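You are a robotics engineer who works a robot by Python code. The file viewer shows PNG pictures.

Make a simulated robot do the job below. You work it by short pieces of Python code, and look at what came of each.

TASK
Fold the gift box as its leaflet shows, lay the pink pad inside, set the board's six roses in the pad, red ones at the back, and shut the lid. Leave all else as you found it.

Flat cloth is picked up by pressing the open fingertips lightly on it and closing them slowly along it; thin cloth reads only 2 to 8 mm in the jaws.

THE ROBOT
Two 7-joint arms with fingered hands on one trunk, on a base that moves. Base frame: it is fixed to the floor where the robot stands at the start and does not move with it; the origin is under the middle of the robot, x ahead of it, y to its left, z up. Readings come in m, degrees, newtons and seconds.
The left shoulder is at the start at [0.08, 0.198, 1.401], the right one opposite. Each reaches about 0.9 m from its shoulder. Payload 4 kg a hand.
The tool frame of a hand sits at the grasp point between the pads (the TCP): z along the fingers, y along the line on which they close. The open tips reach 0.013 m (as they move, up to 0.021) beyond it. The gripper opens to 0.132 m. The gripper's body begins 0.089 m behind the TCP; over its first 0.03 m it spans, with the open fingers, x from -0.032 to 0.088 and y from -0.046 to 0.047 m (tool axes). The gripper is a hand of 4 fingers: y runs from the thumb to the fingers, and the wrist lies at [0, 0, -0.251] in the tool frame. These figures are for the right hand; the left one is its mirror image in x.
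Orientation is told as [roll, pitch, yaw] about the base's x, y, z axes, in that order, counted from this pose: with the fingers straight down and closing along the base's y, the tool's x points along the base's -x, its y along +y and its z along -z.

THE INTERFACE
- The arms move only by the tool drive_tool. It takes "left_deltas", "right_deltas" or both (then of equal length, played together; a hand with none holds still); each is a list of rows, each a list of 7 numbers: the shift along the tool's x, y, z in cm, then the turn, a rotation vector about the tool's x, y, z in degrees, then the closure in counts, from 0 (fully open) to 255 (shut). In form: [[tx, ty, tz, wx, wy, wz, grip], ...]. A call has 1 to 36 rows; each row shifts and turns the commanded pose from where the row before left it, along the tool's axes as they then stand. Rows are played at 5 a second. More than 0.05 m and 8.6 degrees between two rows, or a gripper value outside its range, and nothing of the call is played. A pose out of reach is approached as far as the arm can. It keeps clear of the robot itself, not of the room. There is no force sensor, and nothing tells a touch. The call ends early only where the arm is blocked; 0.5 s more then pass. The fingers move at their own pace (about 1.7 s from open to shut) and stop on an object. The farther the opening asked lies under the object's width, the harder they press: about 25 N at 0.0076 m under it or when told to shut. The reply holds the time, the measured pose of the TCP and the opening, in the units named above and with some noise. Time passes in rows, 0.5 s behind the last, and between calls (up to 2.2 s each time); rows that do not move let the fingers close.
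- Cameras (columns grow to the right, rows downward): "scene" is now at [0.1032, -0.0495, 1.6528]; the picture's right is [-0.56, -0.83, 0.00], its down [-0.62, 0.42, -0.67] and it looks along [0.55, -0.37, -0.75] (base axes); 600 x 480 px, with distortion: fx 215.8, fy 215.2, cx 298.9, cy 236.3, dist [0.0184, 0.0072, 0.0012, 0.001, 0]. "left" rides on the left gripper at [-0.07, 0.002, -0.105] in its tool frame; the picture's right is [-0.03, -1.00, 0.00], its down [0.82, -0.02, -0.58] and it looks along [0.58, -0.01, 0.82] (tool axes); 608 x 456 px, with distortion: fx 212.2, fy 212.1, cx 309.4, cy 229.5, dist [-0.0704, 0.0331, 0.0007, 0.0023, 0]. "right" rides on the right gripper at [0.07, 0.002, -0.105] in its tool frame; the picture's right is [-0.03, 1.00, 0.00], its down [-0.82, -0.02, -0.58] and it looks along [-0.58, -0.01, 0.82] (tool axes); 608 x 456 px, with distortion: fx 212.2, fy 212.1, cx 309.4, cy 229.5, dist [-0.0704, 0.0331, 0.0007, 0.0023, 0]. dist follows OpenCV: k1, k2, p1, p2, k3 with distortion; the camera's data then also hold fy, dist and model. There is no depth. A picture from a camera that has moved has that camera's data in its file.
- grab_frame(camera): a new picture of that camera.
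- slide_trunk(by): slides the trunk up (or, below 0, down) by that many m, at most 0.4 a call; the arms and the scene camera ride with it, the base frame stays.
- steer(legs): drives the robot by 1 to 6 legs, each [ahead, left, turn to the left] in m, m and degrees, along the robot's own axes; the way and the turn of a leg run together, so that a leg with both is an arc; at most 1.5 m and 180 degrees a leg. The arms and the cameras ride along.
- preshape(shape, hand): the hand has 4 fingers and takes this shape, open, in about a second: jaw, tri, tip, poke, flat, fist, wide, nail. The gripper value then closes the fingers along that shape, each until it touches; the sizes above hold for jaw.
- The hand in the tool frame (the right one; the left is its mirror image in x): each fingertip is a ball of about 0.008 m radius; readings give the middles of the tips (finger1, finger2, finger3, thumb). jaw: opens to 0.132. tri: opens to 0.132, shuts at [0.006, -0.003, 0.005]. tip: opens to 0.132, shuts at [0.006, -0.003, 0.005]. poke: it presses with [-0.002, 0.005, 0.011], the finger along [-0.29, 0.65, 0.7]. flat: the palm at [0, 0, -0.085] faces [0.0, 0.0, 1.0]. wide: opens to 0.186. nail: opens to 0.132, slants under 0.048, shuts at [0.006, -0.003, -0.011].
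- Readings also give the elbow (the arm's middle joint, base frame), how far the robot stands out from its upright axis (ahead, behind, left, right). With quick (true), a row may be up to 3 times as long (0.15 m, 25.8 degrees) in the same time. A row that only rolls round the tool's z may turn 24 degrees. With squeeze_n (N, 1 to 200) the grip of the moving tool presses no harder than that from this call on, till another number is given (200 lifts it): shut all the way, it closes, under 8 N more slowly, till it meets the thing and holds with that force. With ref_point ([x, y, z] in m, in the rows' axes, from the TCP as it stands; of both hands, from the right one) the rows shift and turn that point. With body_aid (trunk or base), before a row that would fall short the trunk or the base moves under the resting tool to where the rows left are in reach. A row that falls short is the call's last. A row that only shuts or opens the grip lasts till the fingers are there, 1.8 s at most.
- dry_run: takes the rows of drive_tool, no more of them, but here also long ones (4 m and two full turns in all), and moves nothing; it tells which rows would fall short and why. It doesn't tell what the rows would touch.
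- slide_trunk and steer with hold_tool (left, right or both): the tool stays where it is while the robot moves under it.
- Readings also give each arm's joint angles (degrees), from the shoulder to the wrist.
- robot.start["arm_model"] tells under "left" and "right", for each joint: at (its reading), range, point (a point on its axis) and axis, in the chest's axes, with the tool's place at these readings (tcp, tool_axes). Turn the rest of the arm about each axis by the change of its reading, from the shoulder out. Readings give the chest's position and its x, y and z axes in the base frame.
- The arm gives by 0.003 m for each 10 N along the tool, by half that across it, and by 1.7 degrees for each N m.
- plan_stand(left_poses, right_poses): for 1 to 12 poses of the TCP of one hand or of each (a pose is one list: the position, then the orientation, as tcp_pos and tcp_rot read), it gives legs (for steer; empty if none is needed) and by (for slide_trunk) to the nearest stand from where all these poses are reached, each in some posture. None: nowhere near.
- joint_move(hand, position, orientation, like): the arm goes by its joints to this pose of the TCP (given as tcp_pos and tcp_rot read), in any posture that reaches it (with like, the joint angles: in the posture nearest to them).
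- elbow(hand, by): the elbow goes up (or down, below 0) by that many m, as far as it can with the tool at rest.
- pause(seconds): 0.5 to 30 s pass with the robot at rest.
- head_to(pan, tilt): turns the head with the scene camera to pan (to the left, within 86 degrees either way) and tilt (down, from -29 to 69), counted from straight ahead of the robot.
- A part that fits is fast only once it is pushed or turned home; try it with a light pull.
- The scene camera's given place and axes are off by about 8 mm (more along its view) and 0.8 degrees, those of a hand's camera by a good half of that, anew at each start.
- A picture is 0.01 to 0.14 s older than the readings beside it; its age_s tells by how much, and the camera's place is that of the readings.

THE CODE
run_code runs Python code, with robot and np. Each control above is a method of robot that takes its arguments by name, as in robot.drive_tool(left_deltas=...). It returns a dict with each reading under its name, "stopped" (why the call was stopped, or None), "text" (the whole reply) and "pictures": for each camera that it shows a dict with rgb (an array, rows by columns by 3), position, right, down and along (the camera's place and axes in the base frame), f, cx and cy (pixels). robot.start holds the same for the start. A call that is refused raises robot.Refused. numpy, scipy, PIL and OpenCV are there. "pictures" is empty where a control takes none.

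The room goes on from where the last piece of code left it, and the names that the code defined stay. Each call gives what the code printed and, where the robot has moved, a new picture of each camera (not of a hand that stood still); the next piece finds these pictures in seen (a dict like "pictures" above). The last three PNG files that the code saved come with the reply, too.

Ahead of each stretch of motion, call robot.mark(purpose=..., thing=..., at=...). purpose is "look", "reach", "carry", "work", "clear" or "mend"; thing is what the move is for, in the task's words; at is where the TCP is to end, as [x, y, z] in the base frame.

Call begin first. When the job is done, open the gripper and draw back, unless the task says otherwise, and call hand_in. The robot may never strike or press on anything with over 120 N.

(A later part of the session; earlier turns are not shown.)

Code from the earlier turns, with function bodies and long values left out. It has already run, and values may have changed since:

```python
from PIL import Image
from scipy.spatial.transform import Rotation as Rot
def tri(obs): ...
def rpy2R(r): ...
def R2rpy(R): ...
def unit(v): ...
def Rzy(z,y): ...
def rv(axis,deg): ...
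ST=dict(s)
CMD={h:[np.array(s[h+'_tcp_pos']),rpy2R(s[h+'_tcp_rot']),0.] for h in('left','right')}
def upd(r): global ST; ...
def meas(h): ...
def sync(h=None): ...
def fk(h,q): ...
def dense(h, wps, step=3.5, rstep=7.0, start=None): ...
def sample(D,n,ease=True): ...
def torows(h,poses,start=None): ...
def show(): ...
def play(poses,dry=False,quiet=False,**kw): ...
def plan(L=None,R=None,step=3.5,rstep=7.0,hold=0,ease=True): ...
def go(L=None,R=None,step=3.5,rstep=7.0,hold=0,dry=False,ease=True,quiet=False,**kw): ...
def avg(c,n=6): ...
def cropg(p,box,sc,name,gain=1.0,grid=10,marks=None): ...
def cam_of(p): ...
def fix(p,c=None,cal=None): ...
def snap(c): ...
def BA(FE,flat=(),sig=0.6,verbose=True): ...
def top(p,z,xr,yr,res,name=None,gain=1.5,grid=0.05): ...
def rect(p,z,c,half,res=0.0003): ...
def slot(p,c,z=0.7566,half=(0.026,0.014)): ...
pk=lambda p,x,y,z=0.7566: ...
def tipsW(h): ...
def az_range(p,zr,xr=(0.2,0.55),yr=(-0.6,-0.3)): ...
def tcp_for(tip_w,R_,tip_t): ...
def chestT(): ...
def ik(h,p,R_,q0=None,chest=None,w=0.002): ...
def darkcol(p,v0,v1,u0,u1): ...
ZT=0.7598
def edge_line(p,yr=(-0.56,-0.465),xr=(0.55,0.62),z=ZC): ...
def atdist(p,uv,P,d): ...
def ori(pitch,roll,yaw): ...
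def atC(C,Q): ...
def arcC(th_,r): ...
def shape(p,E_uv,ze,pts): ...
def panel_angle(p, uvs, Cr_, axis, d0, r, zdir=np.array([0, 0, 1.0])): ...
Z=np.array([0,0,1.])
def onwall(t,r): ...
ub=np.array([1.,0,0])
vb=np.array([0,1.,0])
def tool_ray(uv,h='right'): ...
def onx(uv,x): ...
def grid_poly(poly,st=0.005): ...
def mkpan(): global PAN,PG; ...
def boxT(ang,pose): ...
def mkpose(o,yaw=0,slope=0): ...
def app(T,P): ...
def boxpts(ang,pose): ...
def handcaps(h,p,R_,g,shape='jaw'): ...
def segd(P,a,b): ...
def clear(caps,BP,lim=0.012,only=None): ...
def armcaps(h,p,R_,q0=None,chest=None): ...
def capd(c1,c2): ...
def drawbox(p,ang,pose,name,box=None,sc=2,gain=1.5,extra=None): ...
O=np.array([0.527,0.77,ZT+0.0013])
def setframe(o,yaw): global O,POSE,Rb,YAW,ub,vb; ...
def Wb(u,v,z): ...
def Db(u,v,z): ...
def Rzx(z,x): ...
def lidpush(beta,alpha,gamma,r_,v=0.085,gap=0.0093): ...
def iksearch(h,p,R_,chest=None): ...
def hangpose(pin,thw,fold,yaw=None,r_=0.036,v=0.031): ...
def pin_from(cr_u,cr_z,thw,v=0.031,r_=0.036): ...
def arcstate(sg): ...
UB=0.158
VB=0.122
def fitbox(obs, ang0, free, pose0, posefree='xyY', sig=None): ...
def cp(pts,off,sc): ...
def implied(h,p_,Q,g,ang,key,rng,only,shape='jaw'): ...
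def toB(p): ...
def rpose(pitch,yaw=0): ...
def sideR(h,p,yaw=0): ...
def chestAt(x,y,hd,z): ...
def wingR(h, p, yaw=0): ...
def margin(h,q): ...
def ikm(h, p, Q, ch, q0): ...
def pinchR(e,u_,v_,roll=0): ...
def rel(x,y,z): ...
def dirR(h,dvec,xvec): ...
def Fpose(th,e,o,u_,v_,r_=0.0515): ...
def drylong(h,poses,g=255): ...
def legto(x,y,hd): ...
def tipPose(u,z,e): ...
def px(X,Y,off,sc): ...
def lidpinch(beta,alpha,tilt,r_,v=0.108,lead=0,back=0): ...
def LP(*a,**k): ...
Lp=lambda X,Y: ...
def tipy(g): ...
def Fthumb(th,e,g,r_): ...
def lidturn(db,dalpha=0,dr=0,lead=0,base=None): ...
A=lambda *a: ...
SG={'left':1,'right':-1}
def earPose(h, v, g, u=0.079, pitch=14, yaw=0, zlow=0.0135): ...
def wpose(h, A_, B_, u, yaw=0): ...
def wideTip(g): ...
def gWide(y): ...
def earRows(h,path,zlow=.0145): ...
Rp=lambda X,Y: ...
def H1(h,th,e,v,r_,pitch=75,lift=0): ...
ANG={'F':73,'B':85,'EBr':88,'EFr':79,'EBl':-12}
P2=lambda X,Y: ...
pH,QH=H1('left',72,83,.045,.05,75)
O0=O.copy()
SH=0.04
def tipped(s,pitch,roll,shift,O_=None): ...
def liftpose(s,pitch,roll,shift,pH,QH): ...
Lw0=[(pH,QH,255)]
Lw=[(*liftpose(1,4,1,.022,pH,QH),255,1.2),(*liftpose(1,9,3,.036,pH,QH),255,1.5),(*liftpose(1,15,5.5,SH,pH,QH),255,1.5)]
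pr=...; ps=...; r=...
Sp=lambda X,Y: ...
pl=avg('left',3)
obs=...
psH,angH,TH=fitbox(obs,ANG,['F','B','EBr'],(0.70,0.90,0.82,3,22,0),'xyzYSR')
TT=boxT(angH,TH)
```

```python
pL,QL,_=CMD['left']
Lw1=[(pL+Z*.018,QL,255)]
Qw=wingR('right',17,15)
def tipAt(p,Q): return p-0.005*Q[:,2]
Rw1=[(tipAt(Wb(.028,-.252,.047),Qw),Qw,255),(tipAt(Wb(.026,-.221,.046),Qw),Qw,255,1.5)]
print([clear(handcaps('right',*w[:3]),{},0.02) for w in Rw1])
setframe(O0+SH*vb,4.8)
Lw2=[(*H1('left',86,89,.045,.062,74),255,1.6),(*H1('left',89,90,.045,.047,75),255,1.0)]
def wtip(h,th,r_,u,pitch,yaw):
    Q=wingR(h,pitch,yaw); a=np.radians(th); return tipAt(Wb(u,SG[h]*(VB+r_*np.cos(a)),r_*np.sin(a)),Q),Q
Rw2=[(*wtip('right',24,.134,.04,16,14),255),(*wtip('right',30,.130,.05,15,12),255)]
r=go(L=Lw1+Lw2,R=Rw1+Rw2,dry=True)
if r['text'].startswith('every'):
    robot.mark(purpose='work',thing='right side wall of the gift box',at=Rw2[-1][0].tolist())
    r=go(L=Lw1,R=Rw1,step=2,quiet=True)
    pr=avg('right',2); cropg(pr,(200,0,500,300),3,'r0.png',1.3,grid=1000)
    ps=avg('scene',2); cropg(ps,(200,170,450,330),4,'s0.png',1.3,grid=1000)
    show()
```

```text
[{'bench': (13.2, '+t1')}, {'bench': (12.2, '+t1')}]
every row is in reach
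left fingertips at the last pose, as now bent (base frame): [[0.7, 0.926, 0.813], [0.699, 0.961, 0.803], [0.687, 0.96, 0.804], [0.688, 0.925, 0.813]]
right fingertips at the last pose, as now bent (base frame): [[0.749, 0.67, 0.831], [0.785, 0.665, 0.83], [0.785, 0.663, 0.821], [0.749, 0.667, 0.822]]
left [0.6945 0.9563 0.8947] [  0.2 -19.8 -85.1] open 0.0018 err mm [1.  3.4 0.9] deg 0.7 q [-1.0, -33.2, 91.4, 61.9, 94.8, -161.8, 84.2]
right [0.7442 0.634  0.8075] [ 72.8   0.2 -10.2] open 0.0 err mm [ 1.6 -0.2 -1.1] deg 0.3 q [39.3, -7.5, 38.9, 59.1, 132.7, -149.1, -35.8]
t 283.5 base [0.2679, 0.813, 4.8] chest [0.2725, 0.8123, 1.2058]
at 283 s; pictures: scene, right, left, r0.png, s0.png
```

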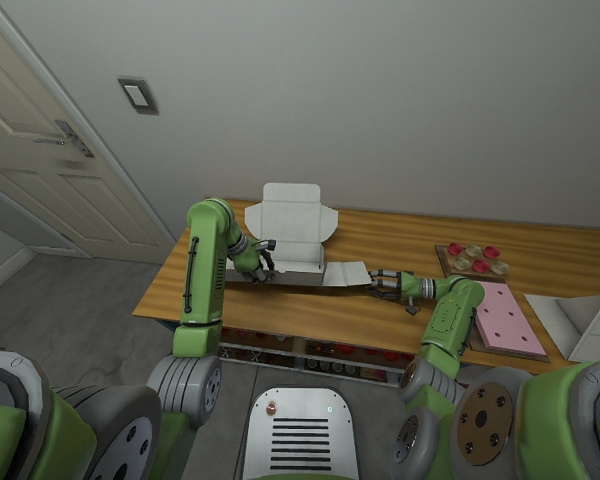

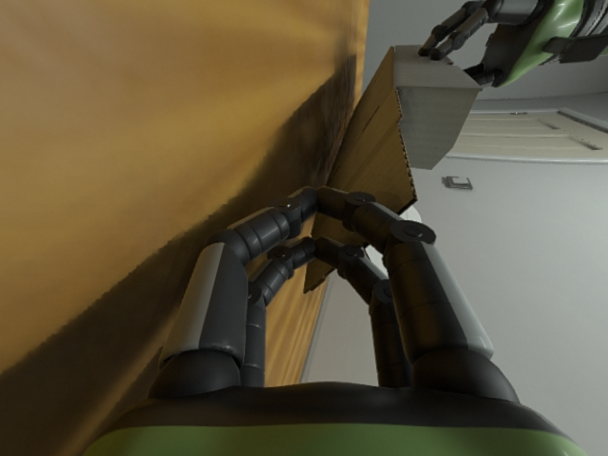

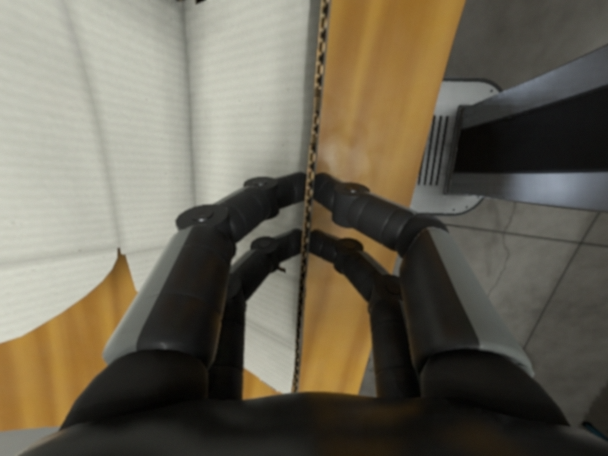

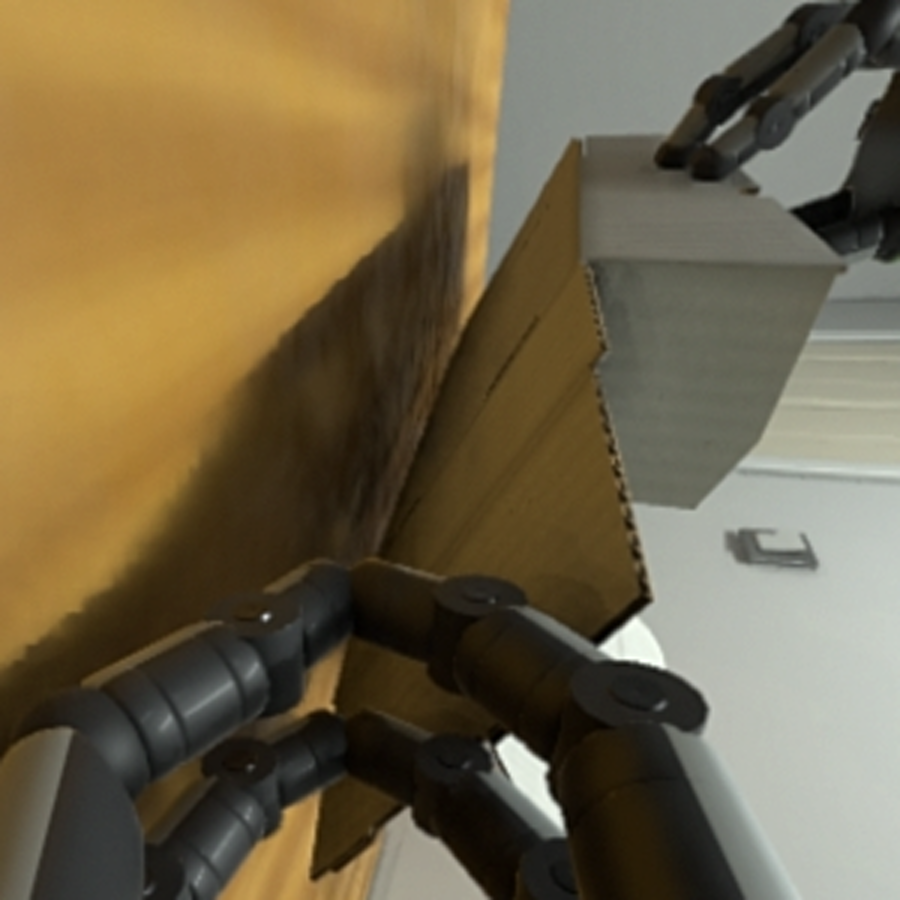

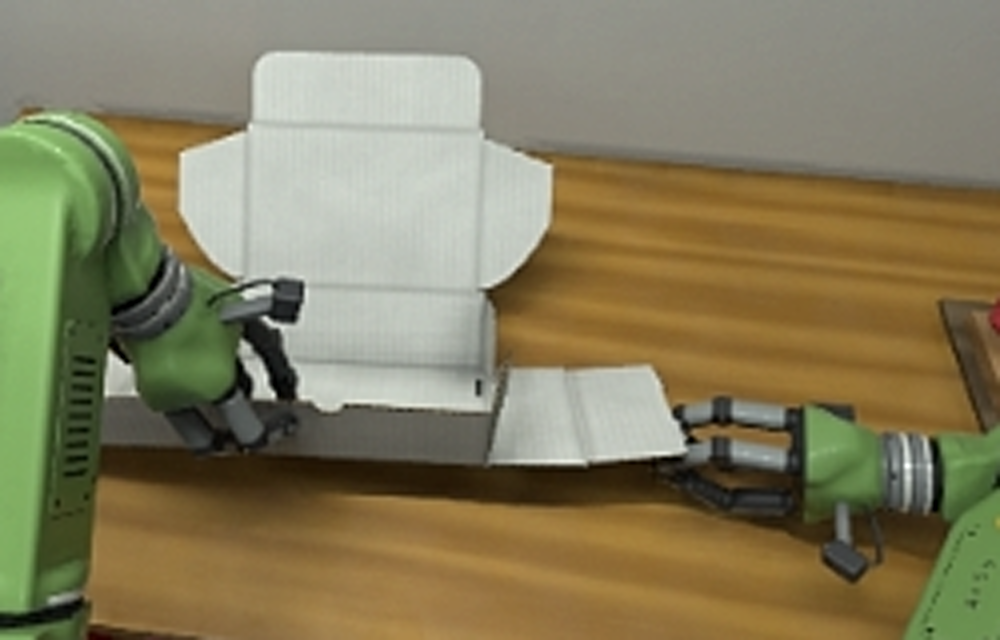

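```python
r=go(L=Lw2,R=Rw2,rstep=4); print(ST['left_fingertips'])
ANG={'F':89,'B':84,'EBr':88,'EFr':79,'EBl':-12,'Sr':38}
pr=avg('right',3); drawbox(pr,ANG,POSE,'r.png',(100,0,608,400),2.2,1.3)
pl=avg('left',3); drawbox(pl,ANG,POSE,'l.png',(0,0,608,400),2,1.1)
ps=avg('scene',3); drawbox(ps,ANG,POSE,'s.png',(190,170,450,330),4.5,1.2)
```

```text
left [0.6917 0.9445 0.8142] [  0.2 -15.4 -84.8] open 0.0019 err mm [0.7 1.8 2.2] deg 0.6 q [-5.9, -29.0, 71.5, 72.6, 75.9, -147.0, 72.2]
right [0.7661 0.662  0.8262] [74.6  0.5 -7.5] open 0.0 err mm [ 1.6 -0.5 -1.2] deg 0.7 q [33.7, -4.3, 38.3, 58.1, 131.6, -144.5, -36.2]
t 285.2 base [0.2679, 0.813, 4.8] chest [0.2729, 0.8129, 1.2061]
[[-0.0178, 0.006, 0.0041], [0.0184, 0.0073, 0.004], [0.0179, -0.0051, 0.0036], [-0.0191, -0.0057, 0.0038]]
at 285 s; pictures: scene, right, left, r.png, l.png, s.png
```

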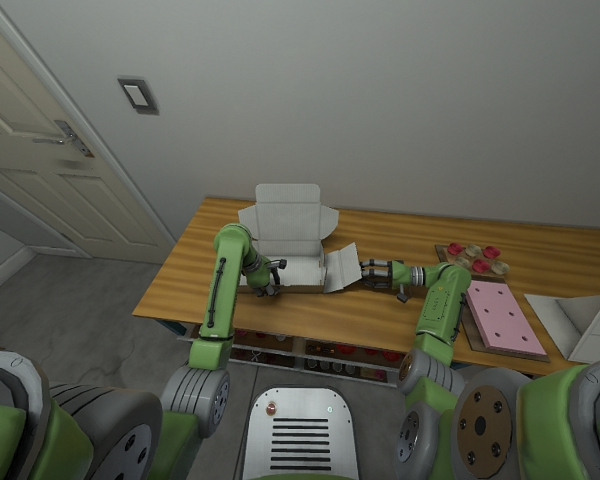

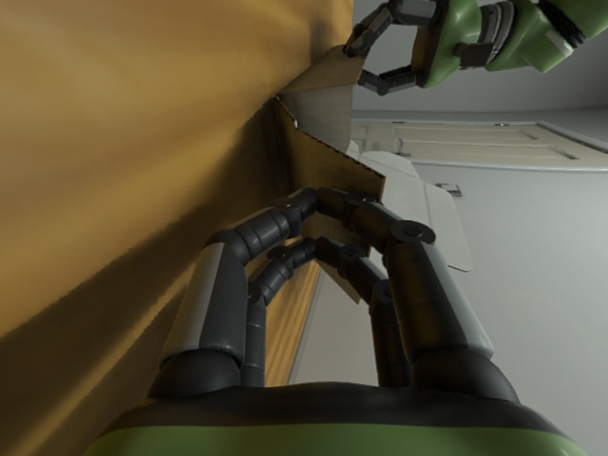

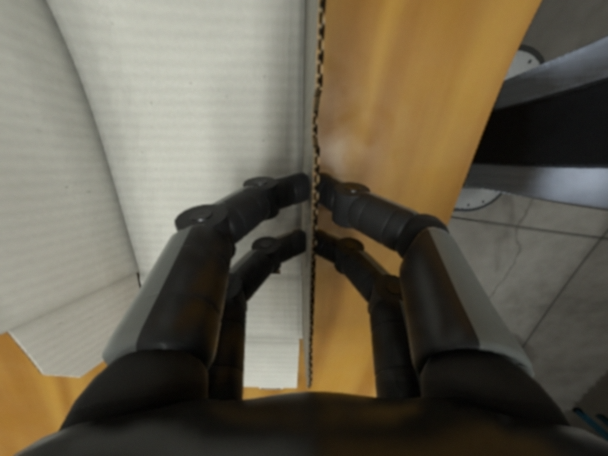

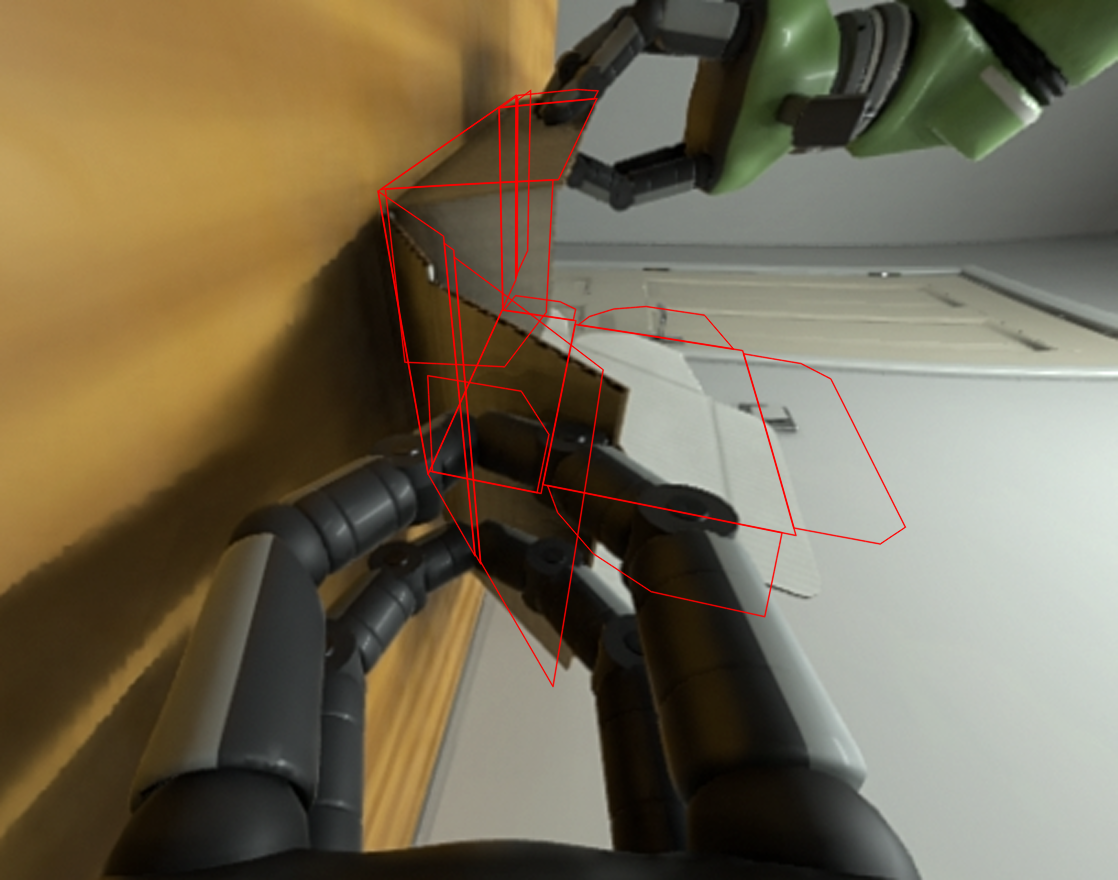

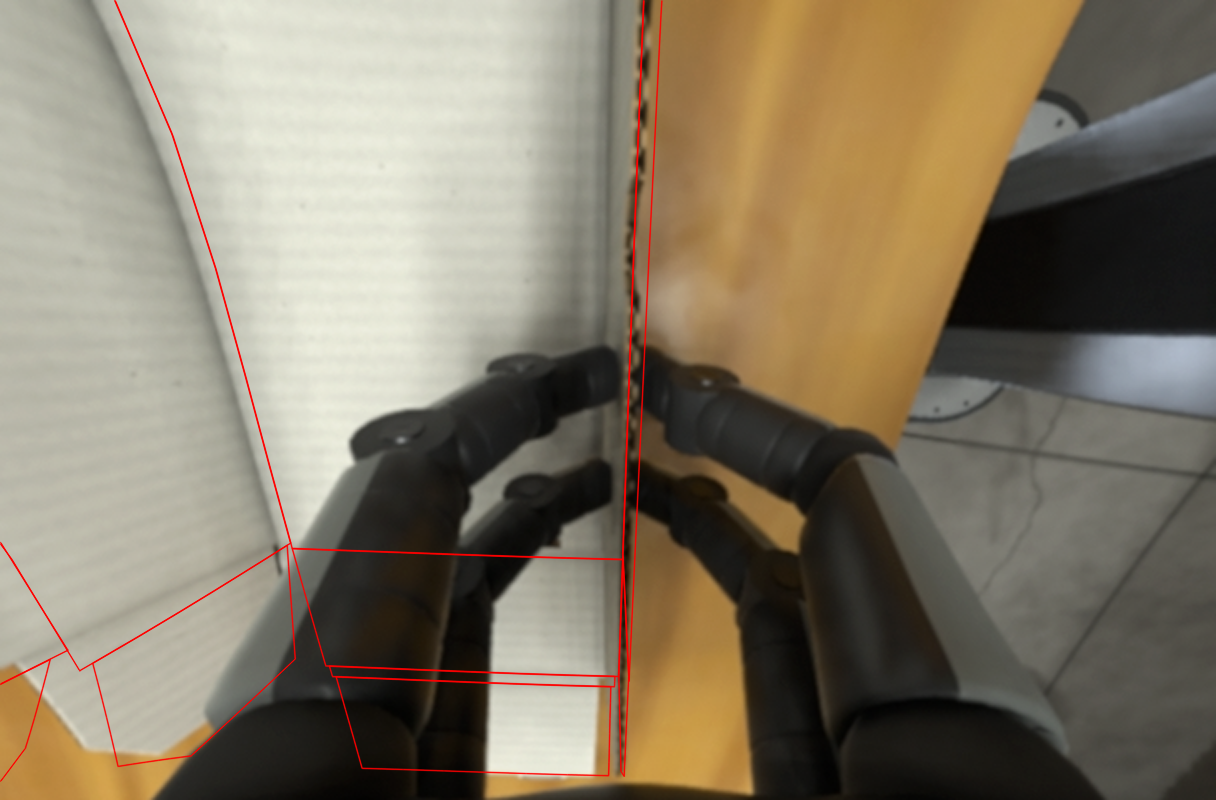

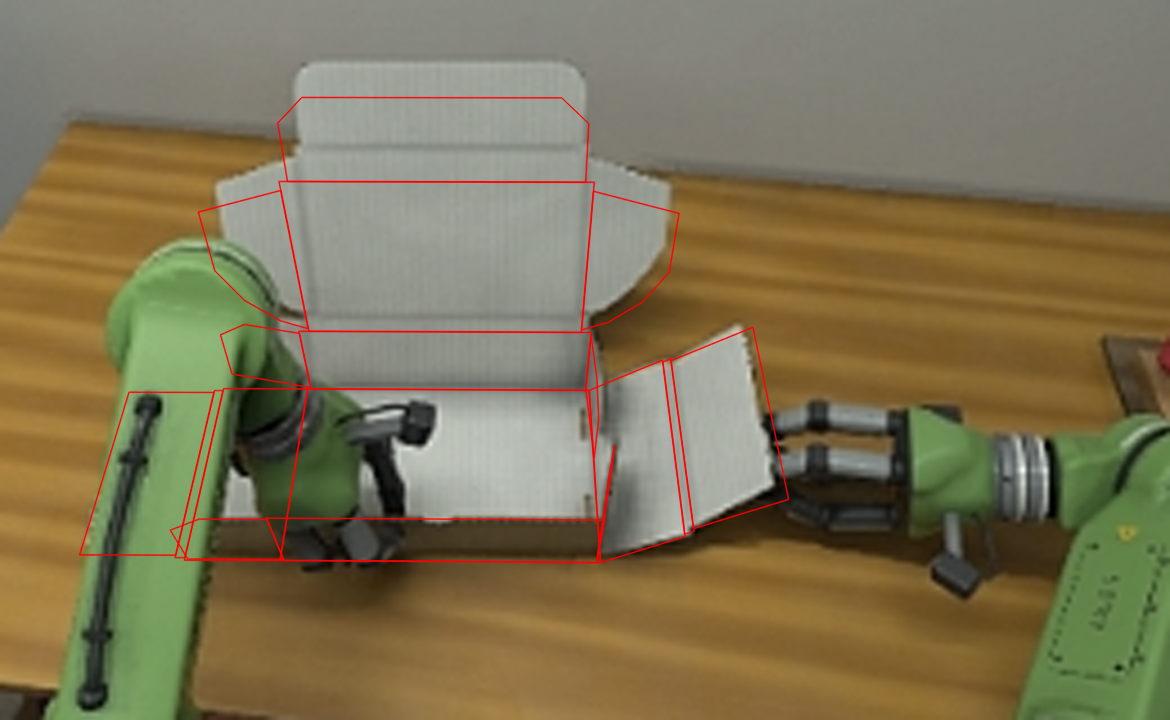

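```python
obs=[(ps,'Dr',(.3555,-.174),Sp(671,184)),(ps,'Dl',(.3555,.174),Sp(215,184)),(ps,'B',(.2305,-.113),Sp(587,317)),(ps,'L',(.3835,-.111),Sp(588,150)),(ps,'base',(.12,-.116),Sp(583,424)),(ps,'base',(0,-.122),Sp(603,563)),(ps,'F',(-.072,0,0),Sp(438,520)),(ps,'Ir',(.152,-.276),Sp(741,324)),(ps,'Sr',(0,-.2025),Sp(692,535)),
(pr,'base',(0,-.122),px(388,204,(100,0),2.2)),(pr,'Ir',(.0068,-.276),px(627,389,(100,0),2.2)),(pr,'Sr',(0,-.2025),px(434,280,(100,0),2.2)),(pr,'Ir',(.152,-.276),px(570,668,(100,0),2.2)),(pr,'F',(-.072,-.119,0),px(560,180,(100,0),2.2)),
(pl,'F',(-.072,.012,0),P2(636,290)),(pl,'Il',(.0068,.276),P2(594,775)),(pl,'B',(.2305,.113),P2(15,664)),(pl,'base',(.158,.122),P2(276,546))]
psH,angH,TH=fitbox(obs,dict(ANG,B=68,Ir=15),['F','B','L','Sr','Ir'],(0.698,0.897,0.7611,4.8,0,0),'xyY')
setframe([psH[0],psH[1],ZT+0.0013],psH[3])
def lidP(h,beta,alpha,r_,v=0.104,back=0,lead=0):
    s=SG[h]; b=np.radians(beta); er=np.cos(b)*ub+np.sin(b)*Z; b2=np.radians(beta+lead); e2=np.cos(b2)*ub+np.sin(b2)*Z; n=-np.sin(b2)*ub+np.cos(b2)*Z; a=np.radians(alpha)
    Q=Rzx(-np.cos(a)*s*vb-np.sin(a)*n,-s*e2); tip=Wb(UB,s*(v+back),0)+er*r_
    return tip-0.004*Q[:,2],Q
bL=angH['B']+angH['L']*.6
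Rw=[(*wtip('right',th,r_,.055,pt_,yw),255,1.8) for th,r_,pt_,yw in[(42,.128,14,10),(55,.127,12,8),(68,.127,11,6),(80,.127,10,5)]]
Rw2=[(Wb(.06,-.21,.125),wingR('right',10,5),255),(Wb(.08,-.275,.15),rv(vb,25)@wingR('right',8,6),235),(*lidP('right',bL,8,.19,.104,.11),190),(*lidP('right',bL,8,.185,.104,.085),190)]
print(bL,[np.degrees(Rot.from_matrix(Rw2[i][1].T@Rw2[i+1][1]).magnitude()).round() for i in range(3)])
BP=boxpts(dict(angH,Sr=38,Ir=8),POSE)
for w in Rw2: print(clear(handcaps('right',*w[:3],'wide'),BP,0.015))
r=go(R=Rw+[Rw[-1]]+Rw2,dry=True)
```

```text
pose [0.7021 0.897  0.7611 4.8154 0.     0.    ] {'F': 85.4, 'B': 76.7, 'L': -3.0, 'Sr': 32.2, 'Ir': 19.7} res [0.2 0.7 0.6 0.3 0.5 1.3 0.5 0.9 0.8 2.5 1.6 4.1 3.2 2.5 9.2 0.6 5.3 1.1]
74.88944993984045 [np.float64(25.0), np.float64(81.0), np.float64(0.0)]
{'Ir': (-9.8, '-t2')}
{}
{}
{}
every row is in reach
right fingertips at the last pose, as now bent (base frame): [[0.935, 0.727, 0.955], [0.925, 0.726, 0.92], [0.916, 0.726, 0.923], [0.927, 0.726, 0.957]]
at 285 s; pictures: scene
```

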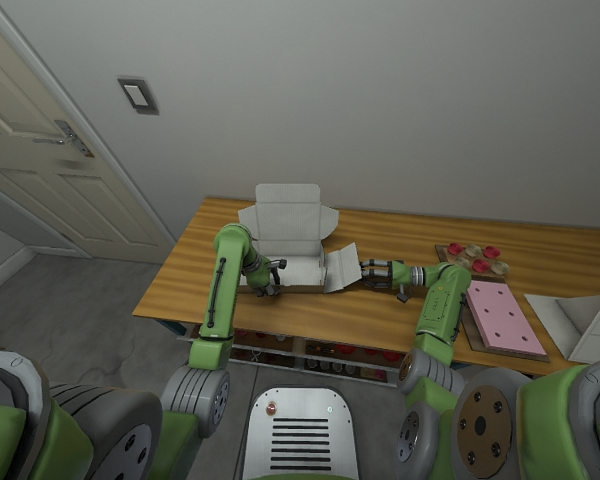

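```python
import inspect
show()
ps=avg('scene'); pl=avg('left'); pr=avg('right')
cropg(ps,(100,60,500,400),3,'s.png',1.5,grid=1000) if False else None
Image.fromarray(np.clip(ps['rgb']*1.4,0,255).astype('u1')).resize((1200,960),Image.BICUBIC).save('s.png')
Image.fromarray(np.clip(pl['rgb']*1.4,0,255).astype('u1')).resize((1216,912),Image.BICUBIC).save('l.png')
Image.fromarray(np.clip(pr['rgb']*1.4,0,255).astype('u1')).resize((1216,912),Image.BICUBIC).save('r.png')
```

```text
left [0.6917 0.9445 0.8142] [  0.2 -15.4 -84.8] open 0.0019 err mm [0.7 1.8 2.2] deg 0.6 q [-5.9, -29.0, 71.5, 72.6, 75.9, -147.0, 72.2]
right [0.7661 0.662  0.8262] [74.6  0.5 -7.5] open 0.0 err mm [ 1.6 -0.5 -1.2] deg 0.7 q [33.7, -4.3, 38.3, 58.1, 131.6, -144.5, -36.2]
t 285.2 base [0.2679, 0.813, 4.8] chest [0.2729, 0.8129, 1.2061]
at 285 s; pictures: s.png, l.png, r.png
```

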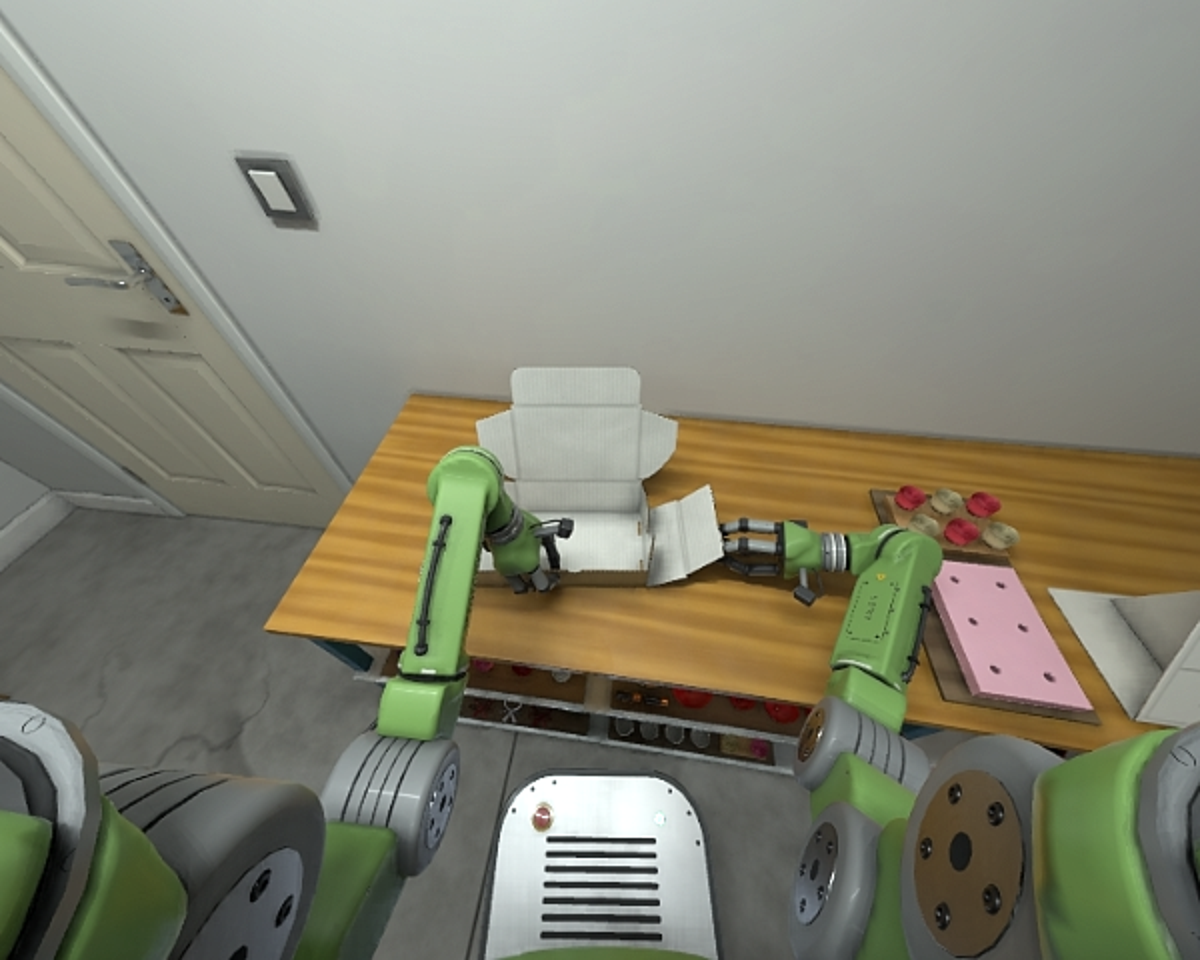

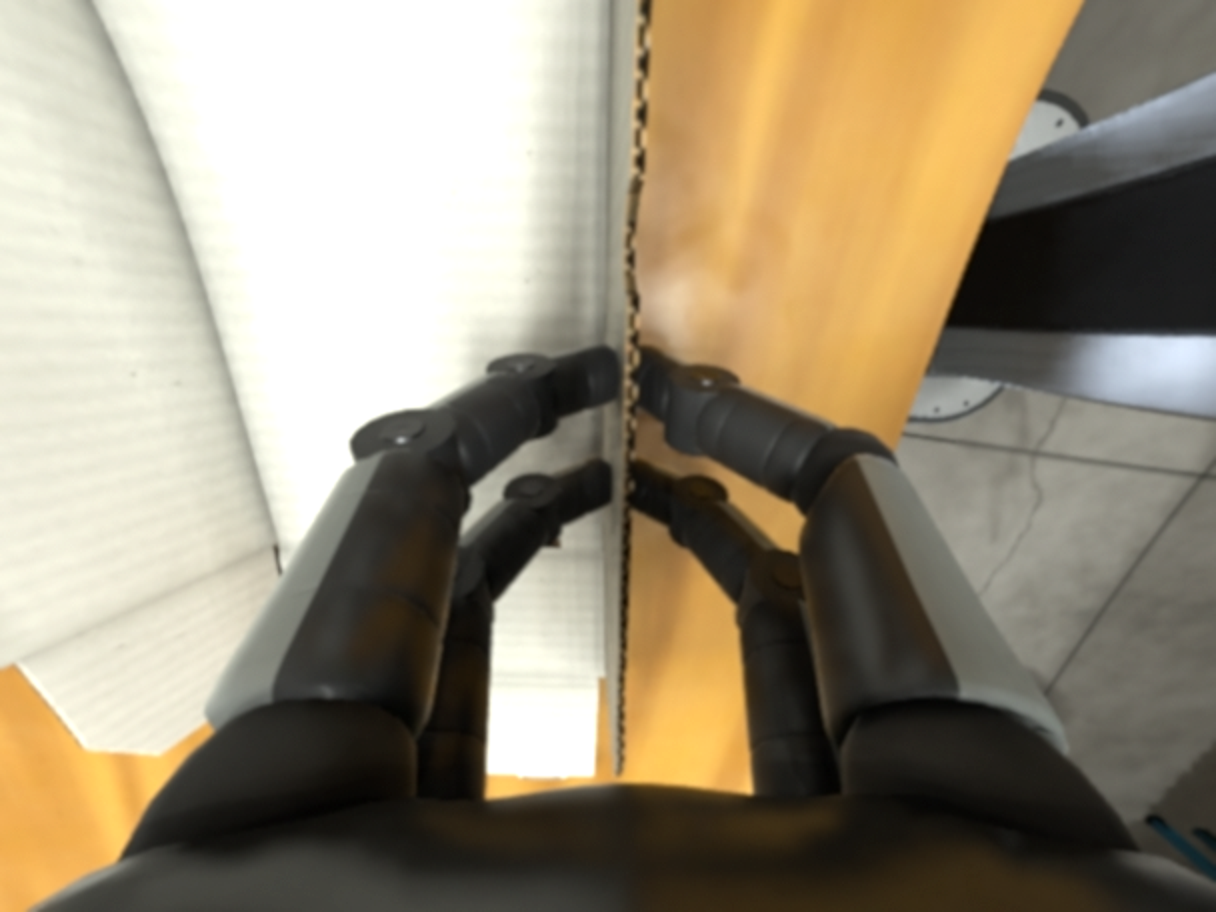

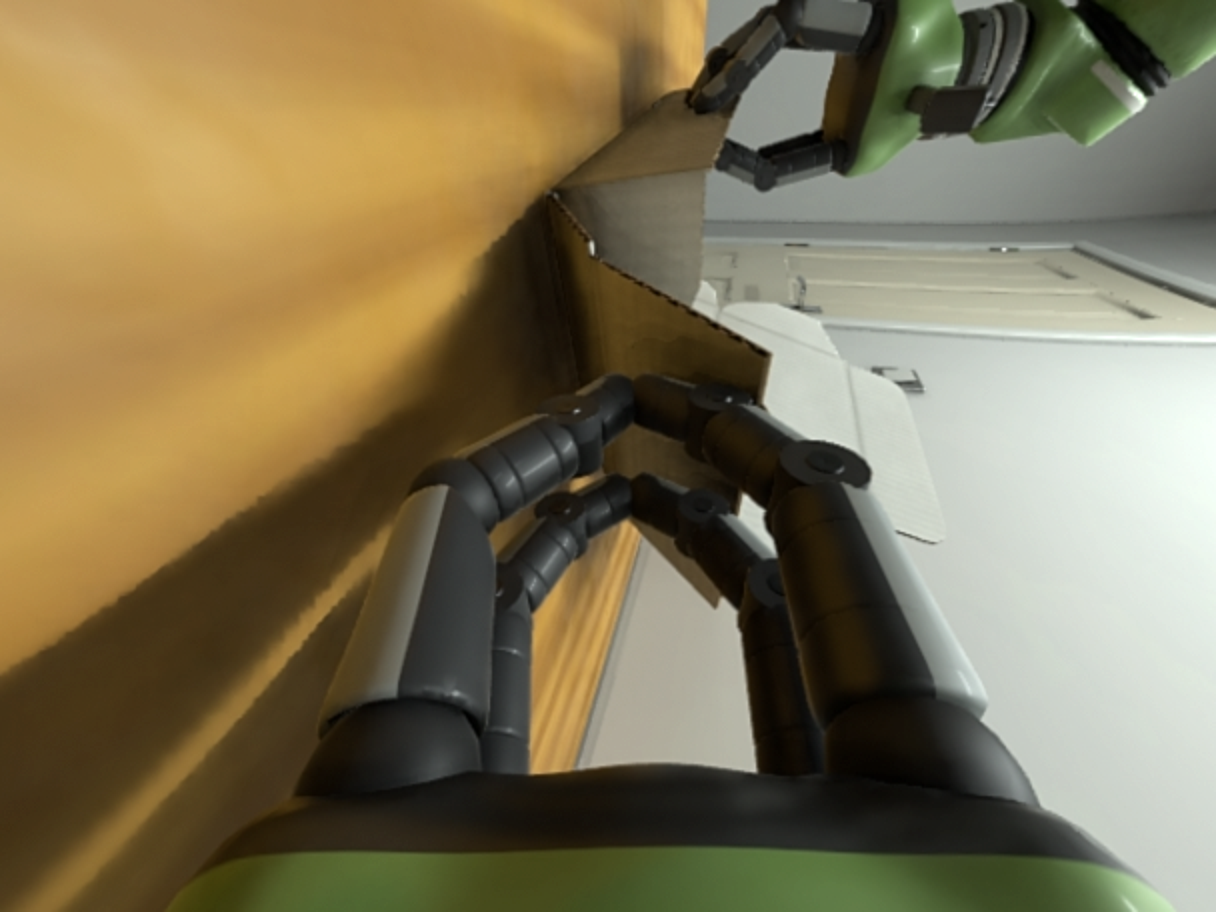

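```python
for w in Rw+Rw2:
    print(toB(w[0]).round(3), (POSE[:3,:3].T@w[1][:,2]).round(2),(POSE[:3,:3].T@w[1][:,1]).round(2),(POSE[:3,:3].T@w[1][:,0]).round(2), w[2:] )
drawbox(ps,angH,POSE,'s.png',(200,160,420,320),5)
drawbox(pr,angH,POSE,'r.png',None,2)
```

```text
[ 0.054 -0.222  0.087] [ 0.17  0.96 -0.24] [0.04 0.24 0.97] [-0.98  0.17 -0.  ] (255, 1.8)
[ 0.054 -0.2    0.105] [ 0.14  0.97 -0.21] [0.03 0.21 0.98] [-0.99  0.14  0.  ] (255, 1.8)
[ 0.054 -0.174  0.119] [ 0.1   0.98 -0.19] [0.02 0.19 0.98] [-0.99  0.1   0.  ] (255, 1.8)
[ 0.055 -0.149  0.126] [ 0.09  0.98 -0.17] [0.02 0.17 0.98] [-1.    0.09  0.  ] (255, 1.8)
[ 0.06  -0.21   0.125] [ 0.09  0.98 -0.17] [0.02 0.17 0.98] [-1.    0.09  0.  ] (255,)
[ 0.08  -0.275  0.15 ] [ 0.03  0.98 -0.17] [0.43 0.14 0.89] [-0.9   0.1   0.42] (235,)
[ 0.207 -0.218  0.184] [ 0.13  0.99 -0.04] [ 0.96 -0.14 -0.26] [0.26 0.   0.97] (190,)
[ 0.206 -0.193  0.179] [ 0.13  0.99 -0.04] [ 0.96 -0.14 -0.26] [0.26 0.   0.97] (190,)
at 285 s; pictures: s.png, r.png
```

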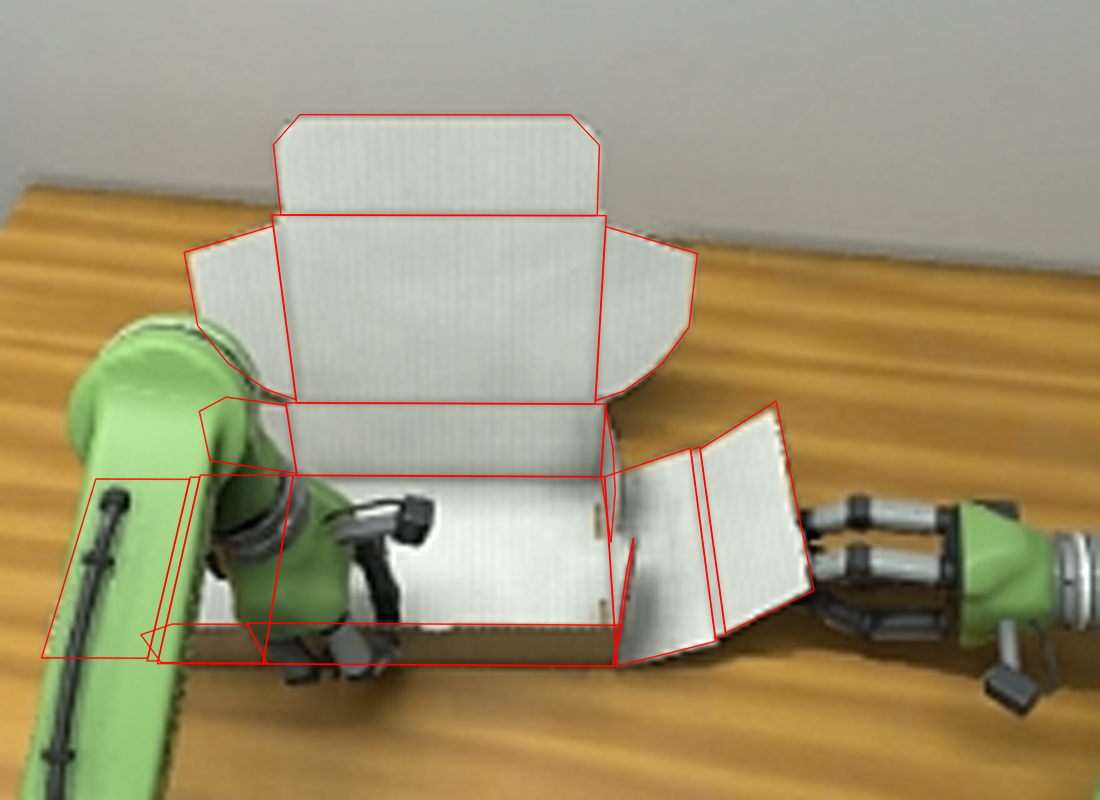

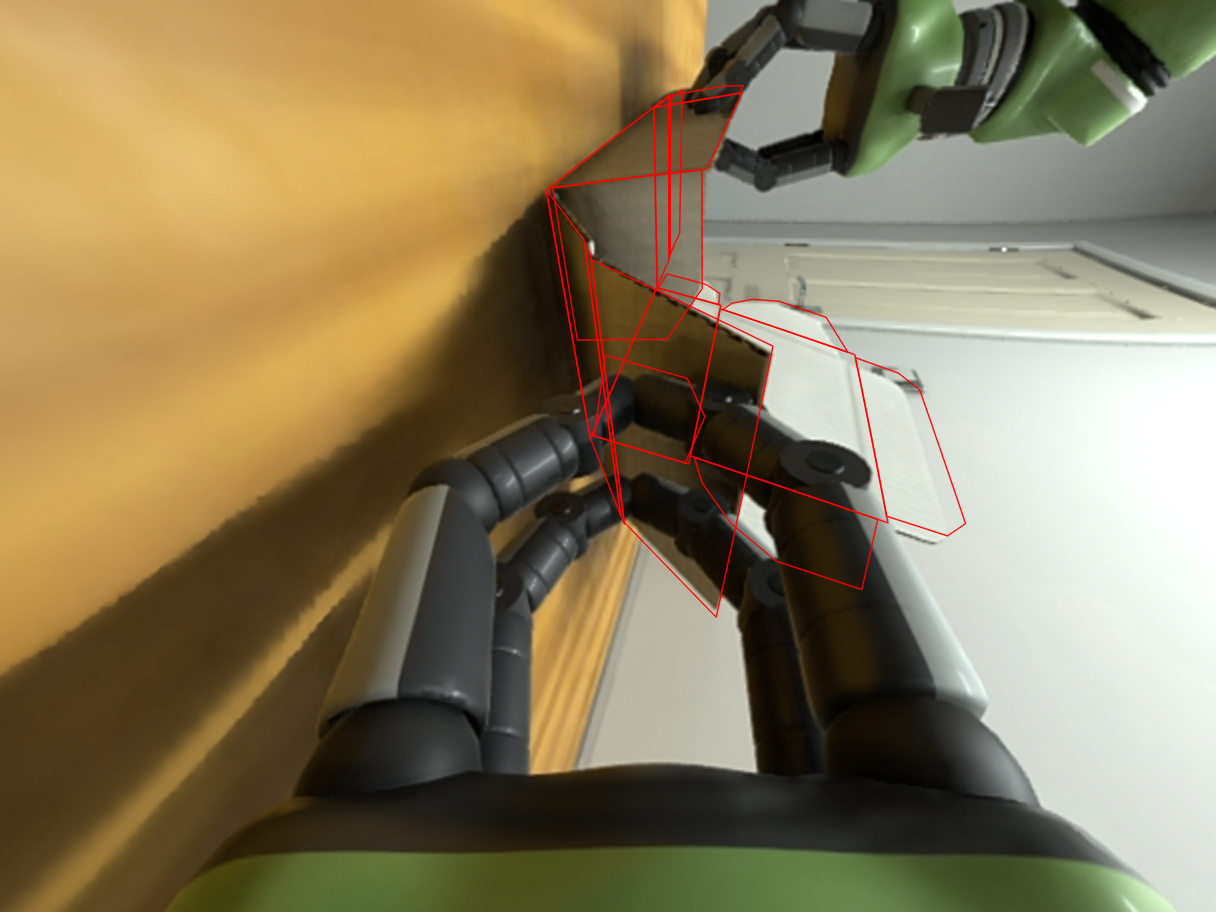

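```python
robot.mark(purpose='work',thing='gift box: right side wall',at=[float(x) for x in Rw[-1][0]])
r=go(R=Rw,hold=6)
ps=avg('scene',4); pr=avg('right',4)
a=dict(angH); a.update(Sr=72,Ir=15)
drawbox(ps,a,POSE,'s.png',(200,160,420,320),5)
drawbox(pr,a,POSE,'r.png',None,2)
```

```text
left [0.6914 0.9448 0.8141] [  0.3 -15.3 -84.8] open 0.0019 err mm [0.4 2.1 2.1] deg 0.6 q [-5.9, -29.1, 71.5, 72.7, 75.8, -147.0, 72.2]
right [0.7706 0.7542 0.8877] [80.   0.3 -0.1] open 0.0 err mm [1.6 1.  0.7] deg 0.3 q [21.2, -5.8, 42.2, 61.6, 133.4, -136.7, -32.8]
t 288.1 base [0.2679, 0.813, 4.8] chest [0.2728, 0.813, 1.206]
at 288 s; pictures: scene, right, s.png, r.png
```

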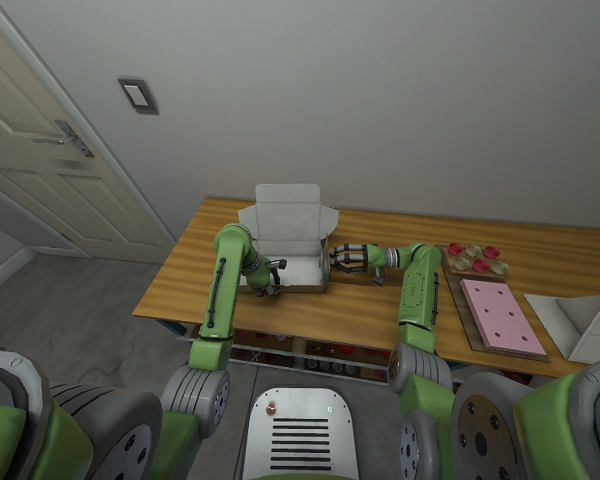

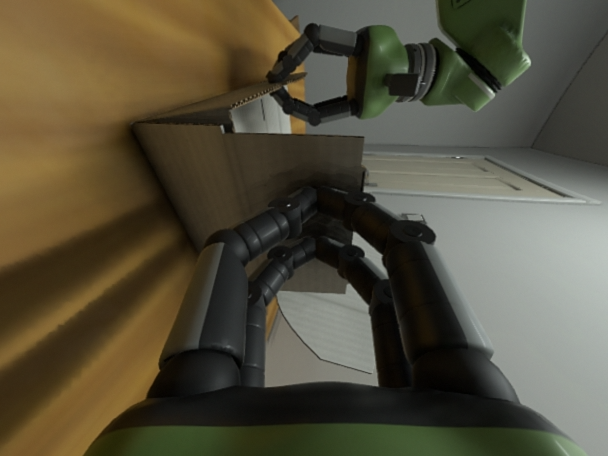

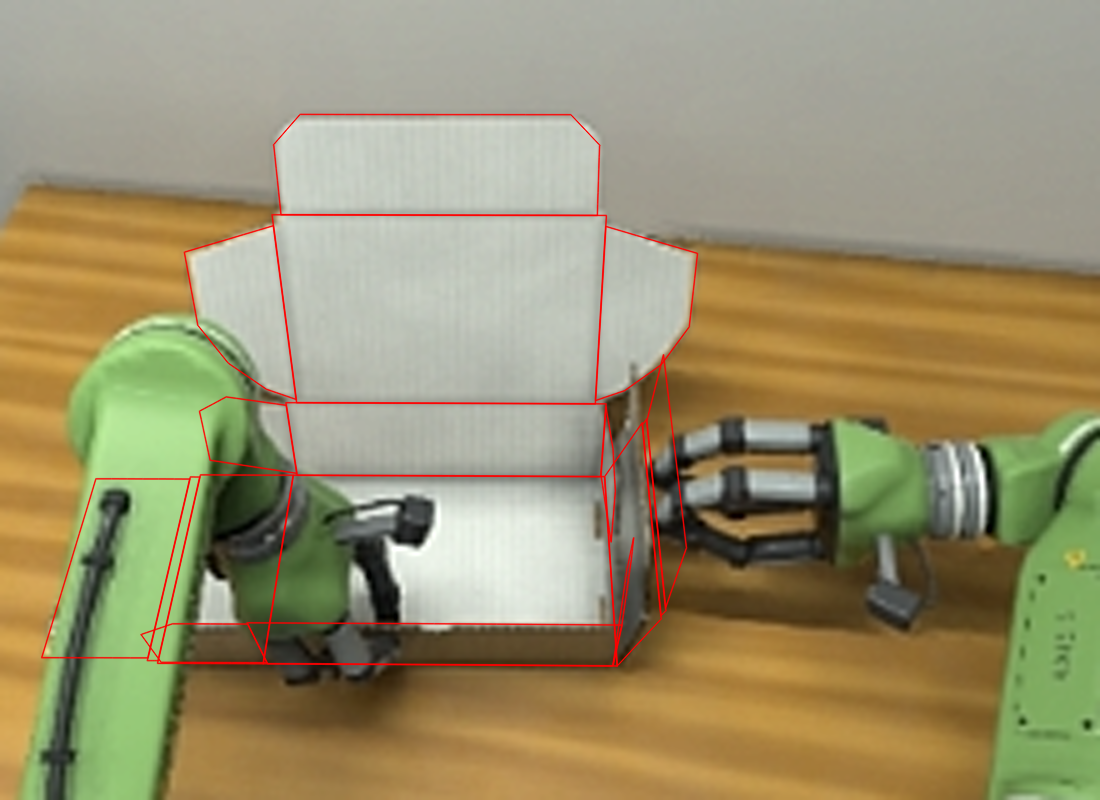

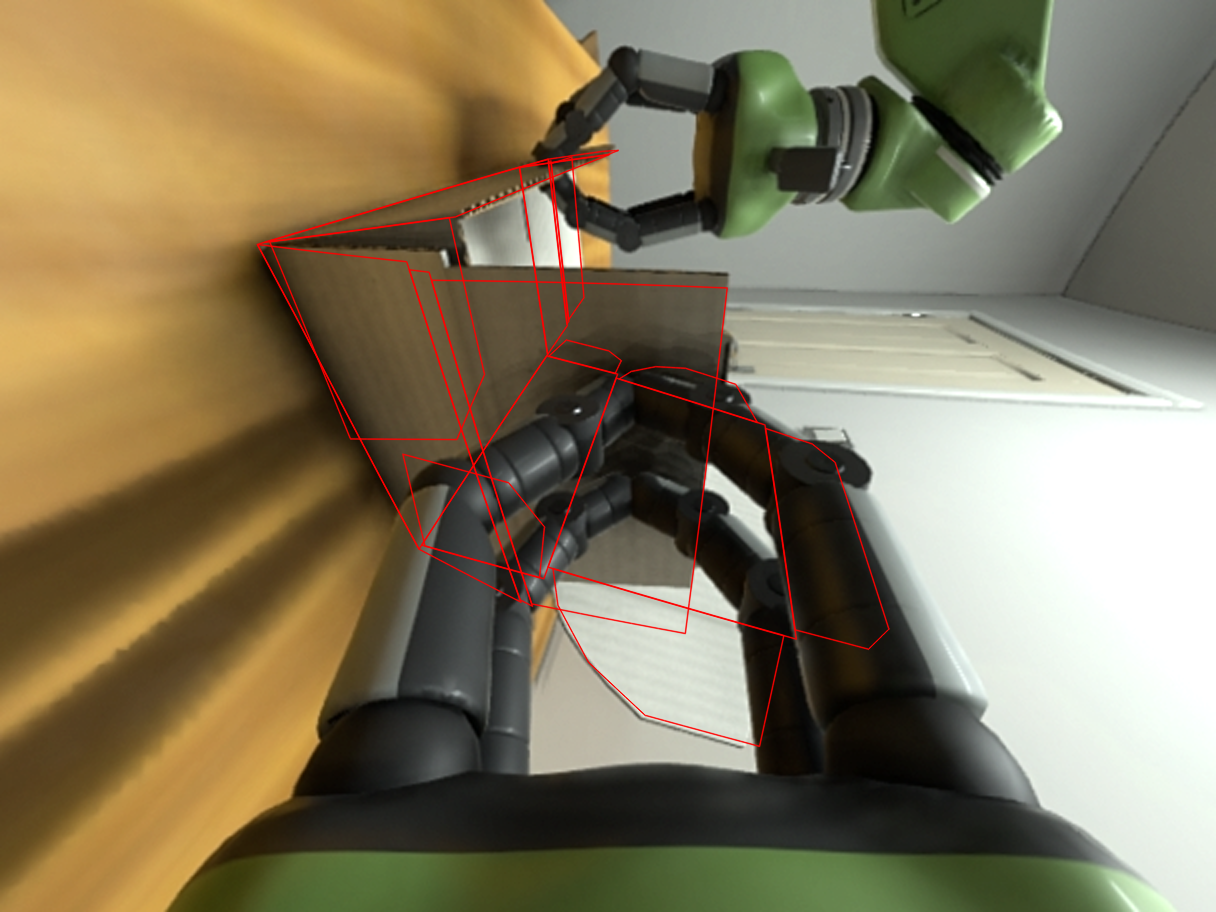

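```python
robot.mark(purpose='reach',thing='gift box: lid edge (hold)',at=[float(x) for x in Rw2[-1][0]])
r=go(R=Rw2)
ps=avg('scene',4); pr=avg('right',4)
a=dict(angH); a.update(Sr=42,Ir=10)
drawbox(ps,a,POSE,'s.png',(200,160,420,320),5)
drawbox(pr,a,POSE,'r.png',None,2)
```

```text
left [0.6914 0.9447 0.8141] [  0.3 -15.1 -84.8] open 0.0019 err mm [0.4 2.  2.1] deg 0.6 q [-6.0, -30.2, 73.9, 71.4, 75.8, -147.0, 72.3]
right [0.9255 0.7214 0.9389] [ -81.7   74.4 -174.9] open 0.046 err mm [ 2.3 -0.6 -0.9] deg 0.5 q [20.6, 39.3, 35.0, 1.1, 129.9, -127.3, 45.2]
t 292.4 base [0.2679, 0.813, 4.8] chest [0.2741, 0.814, 1.2017]
at 292 s; pictures: scene, right, s.png, r.png
```

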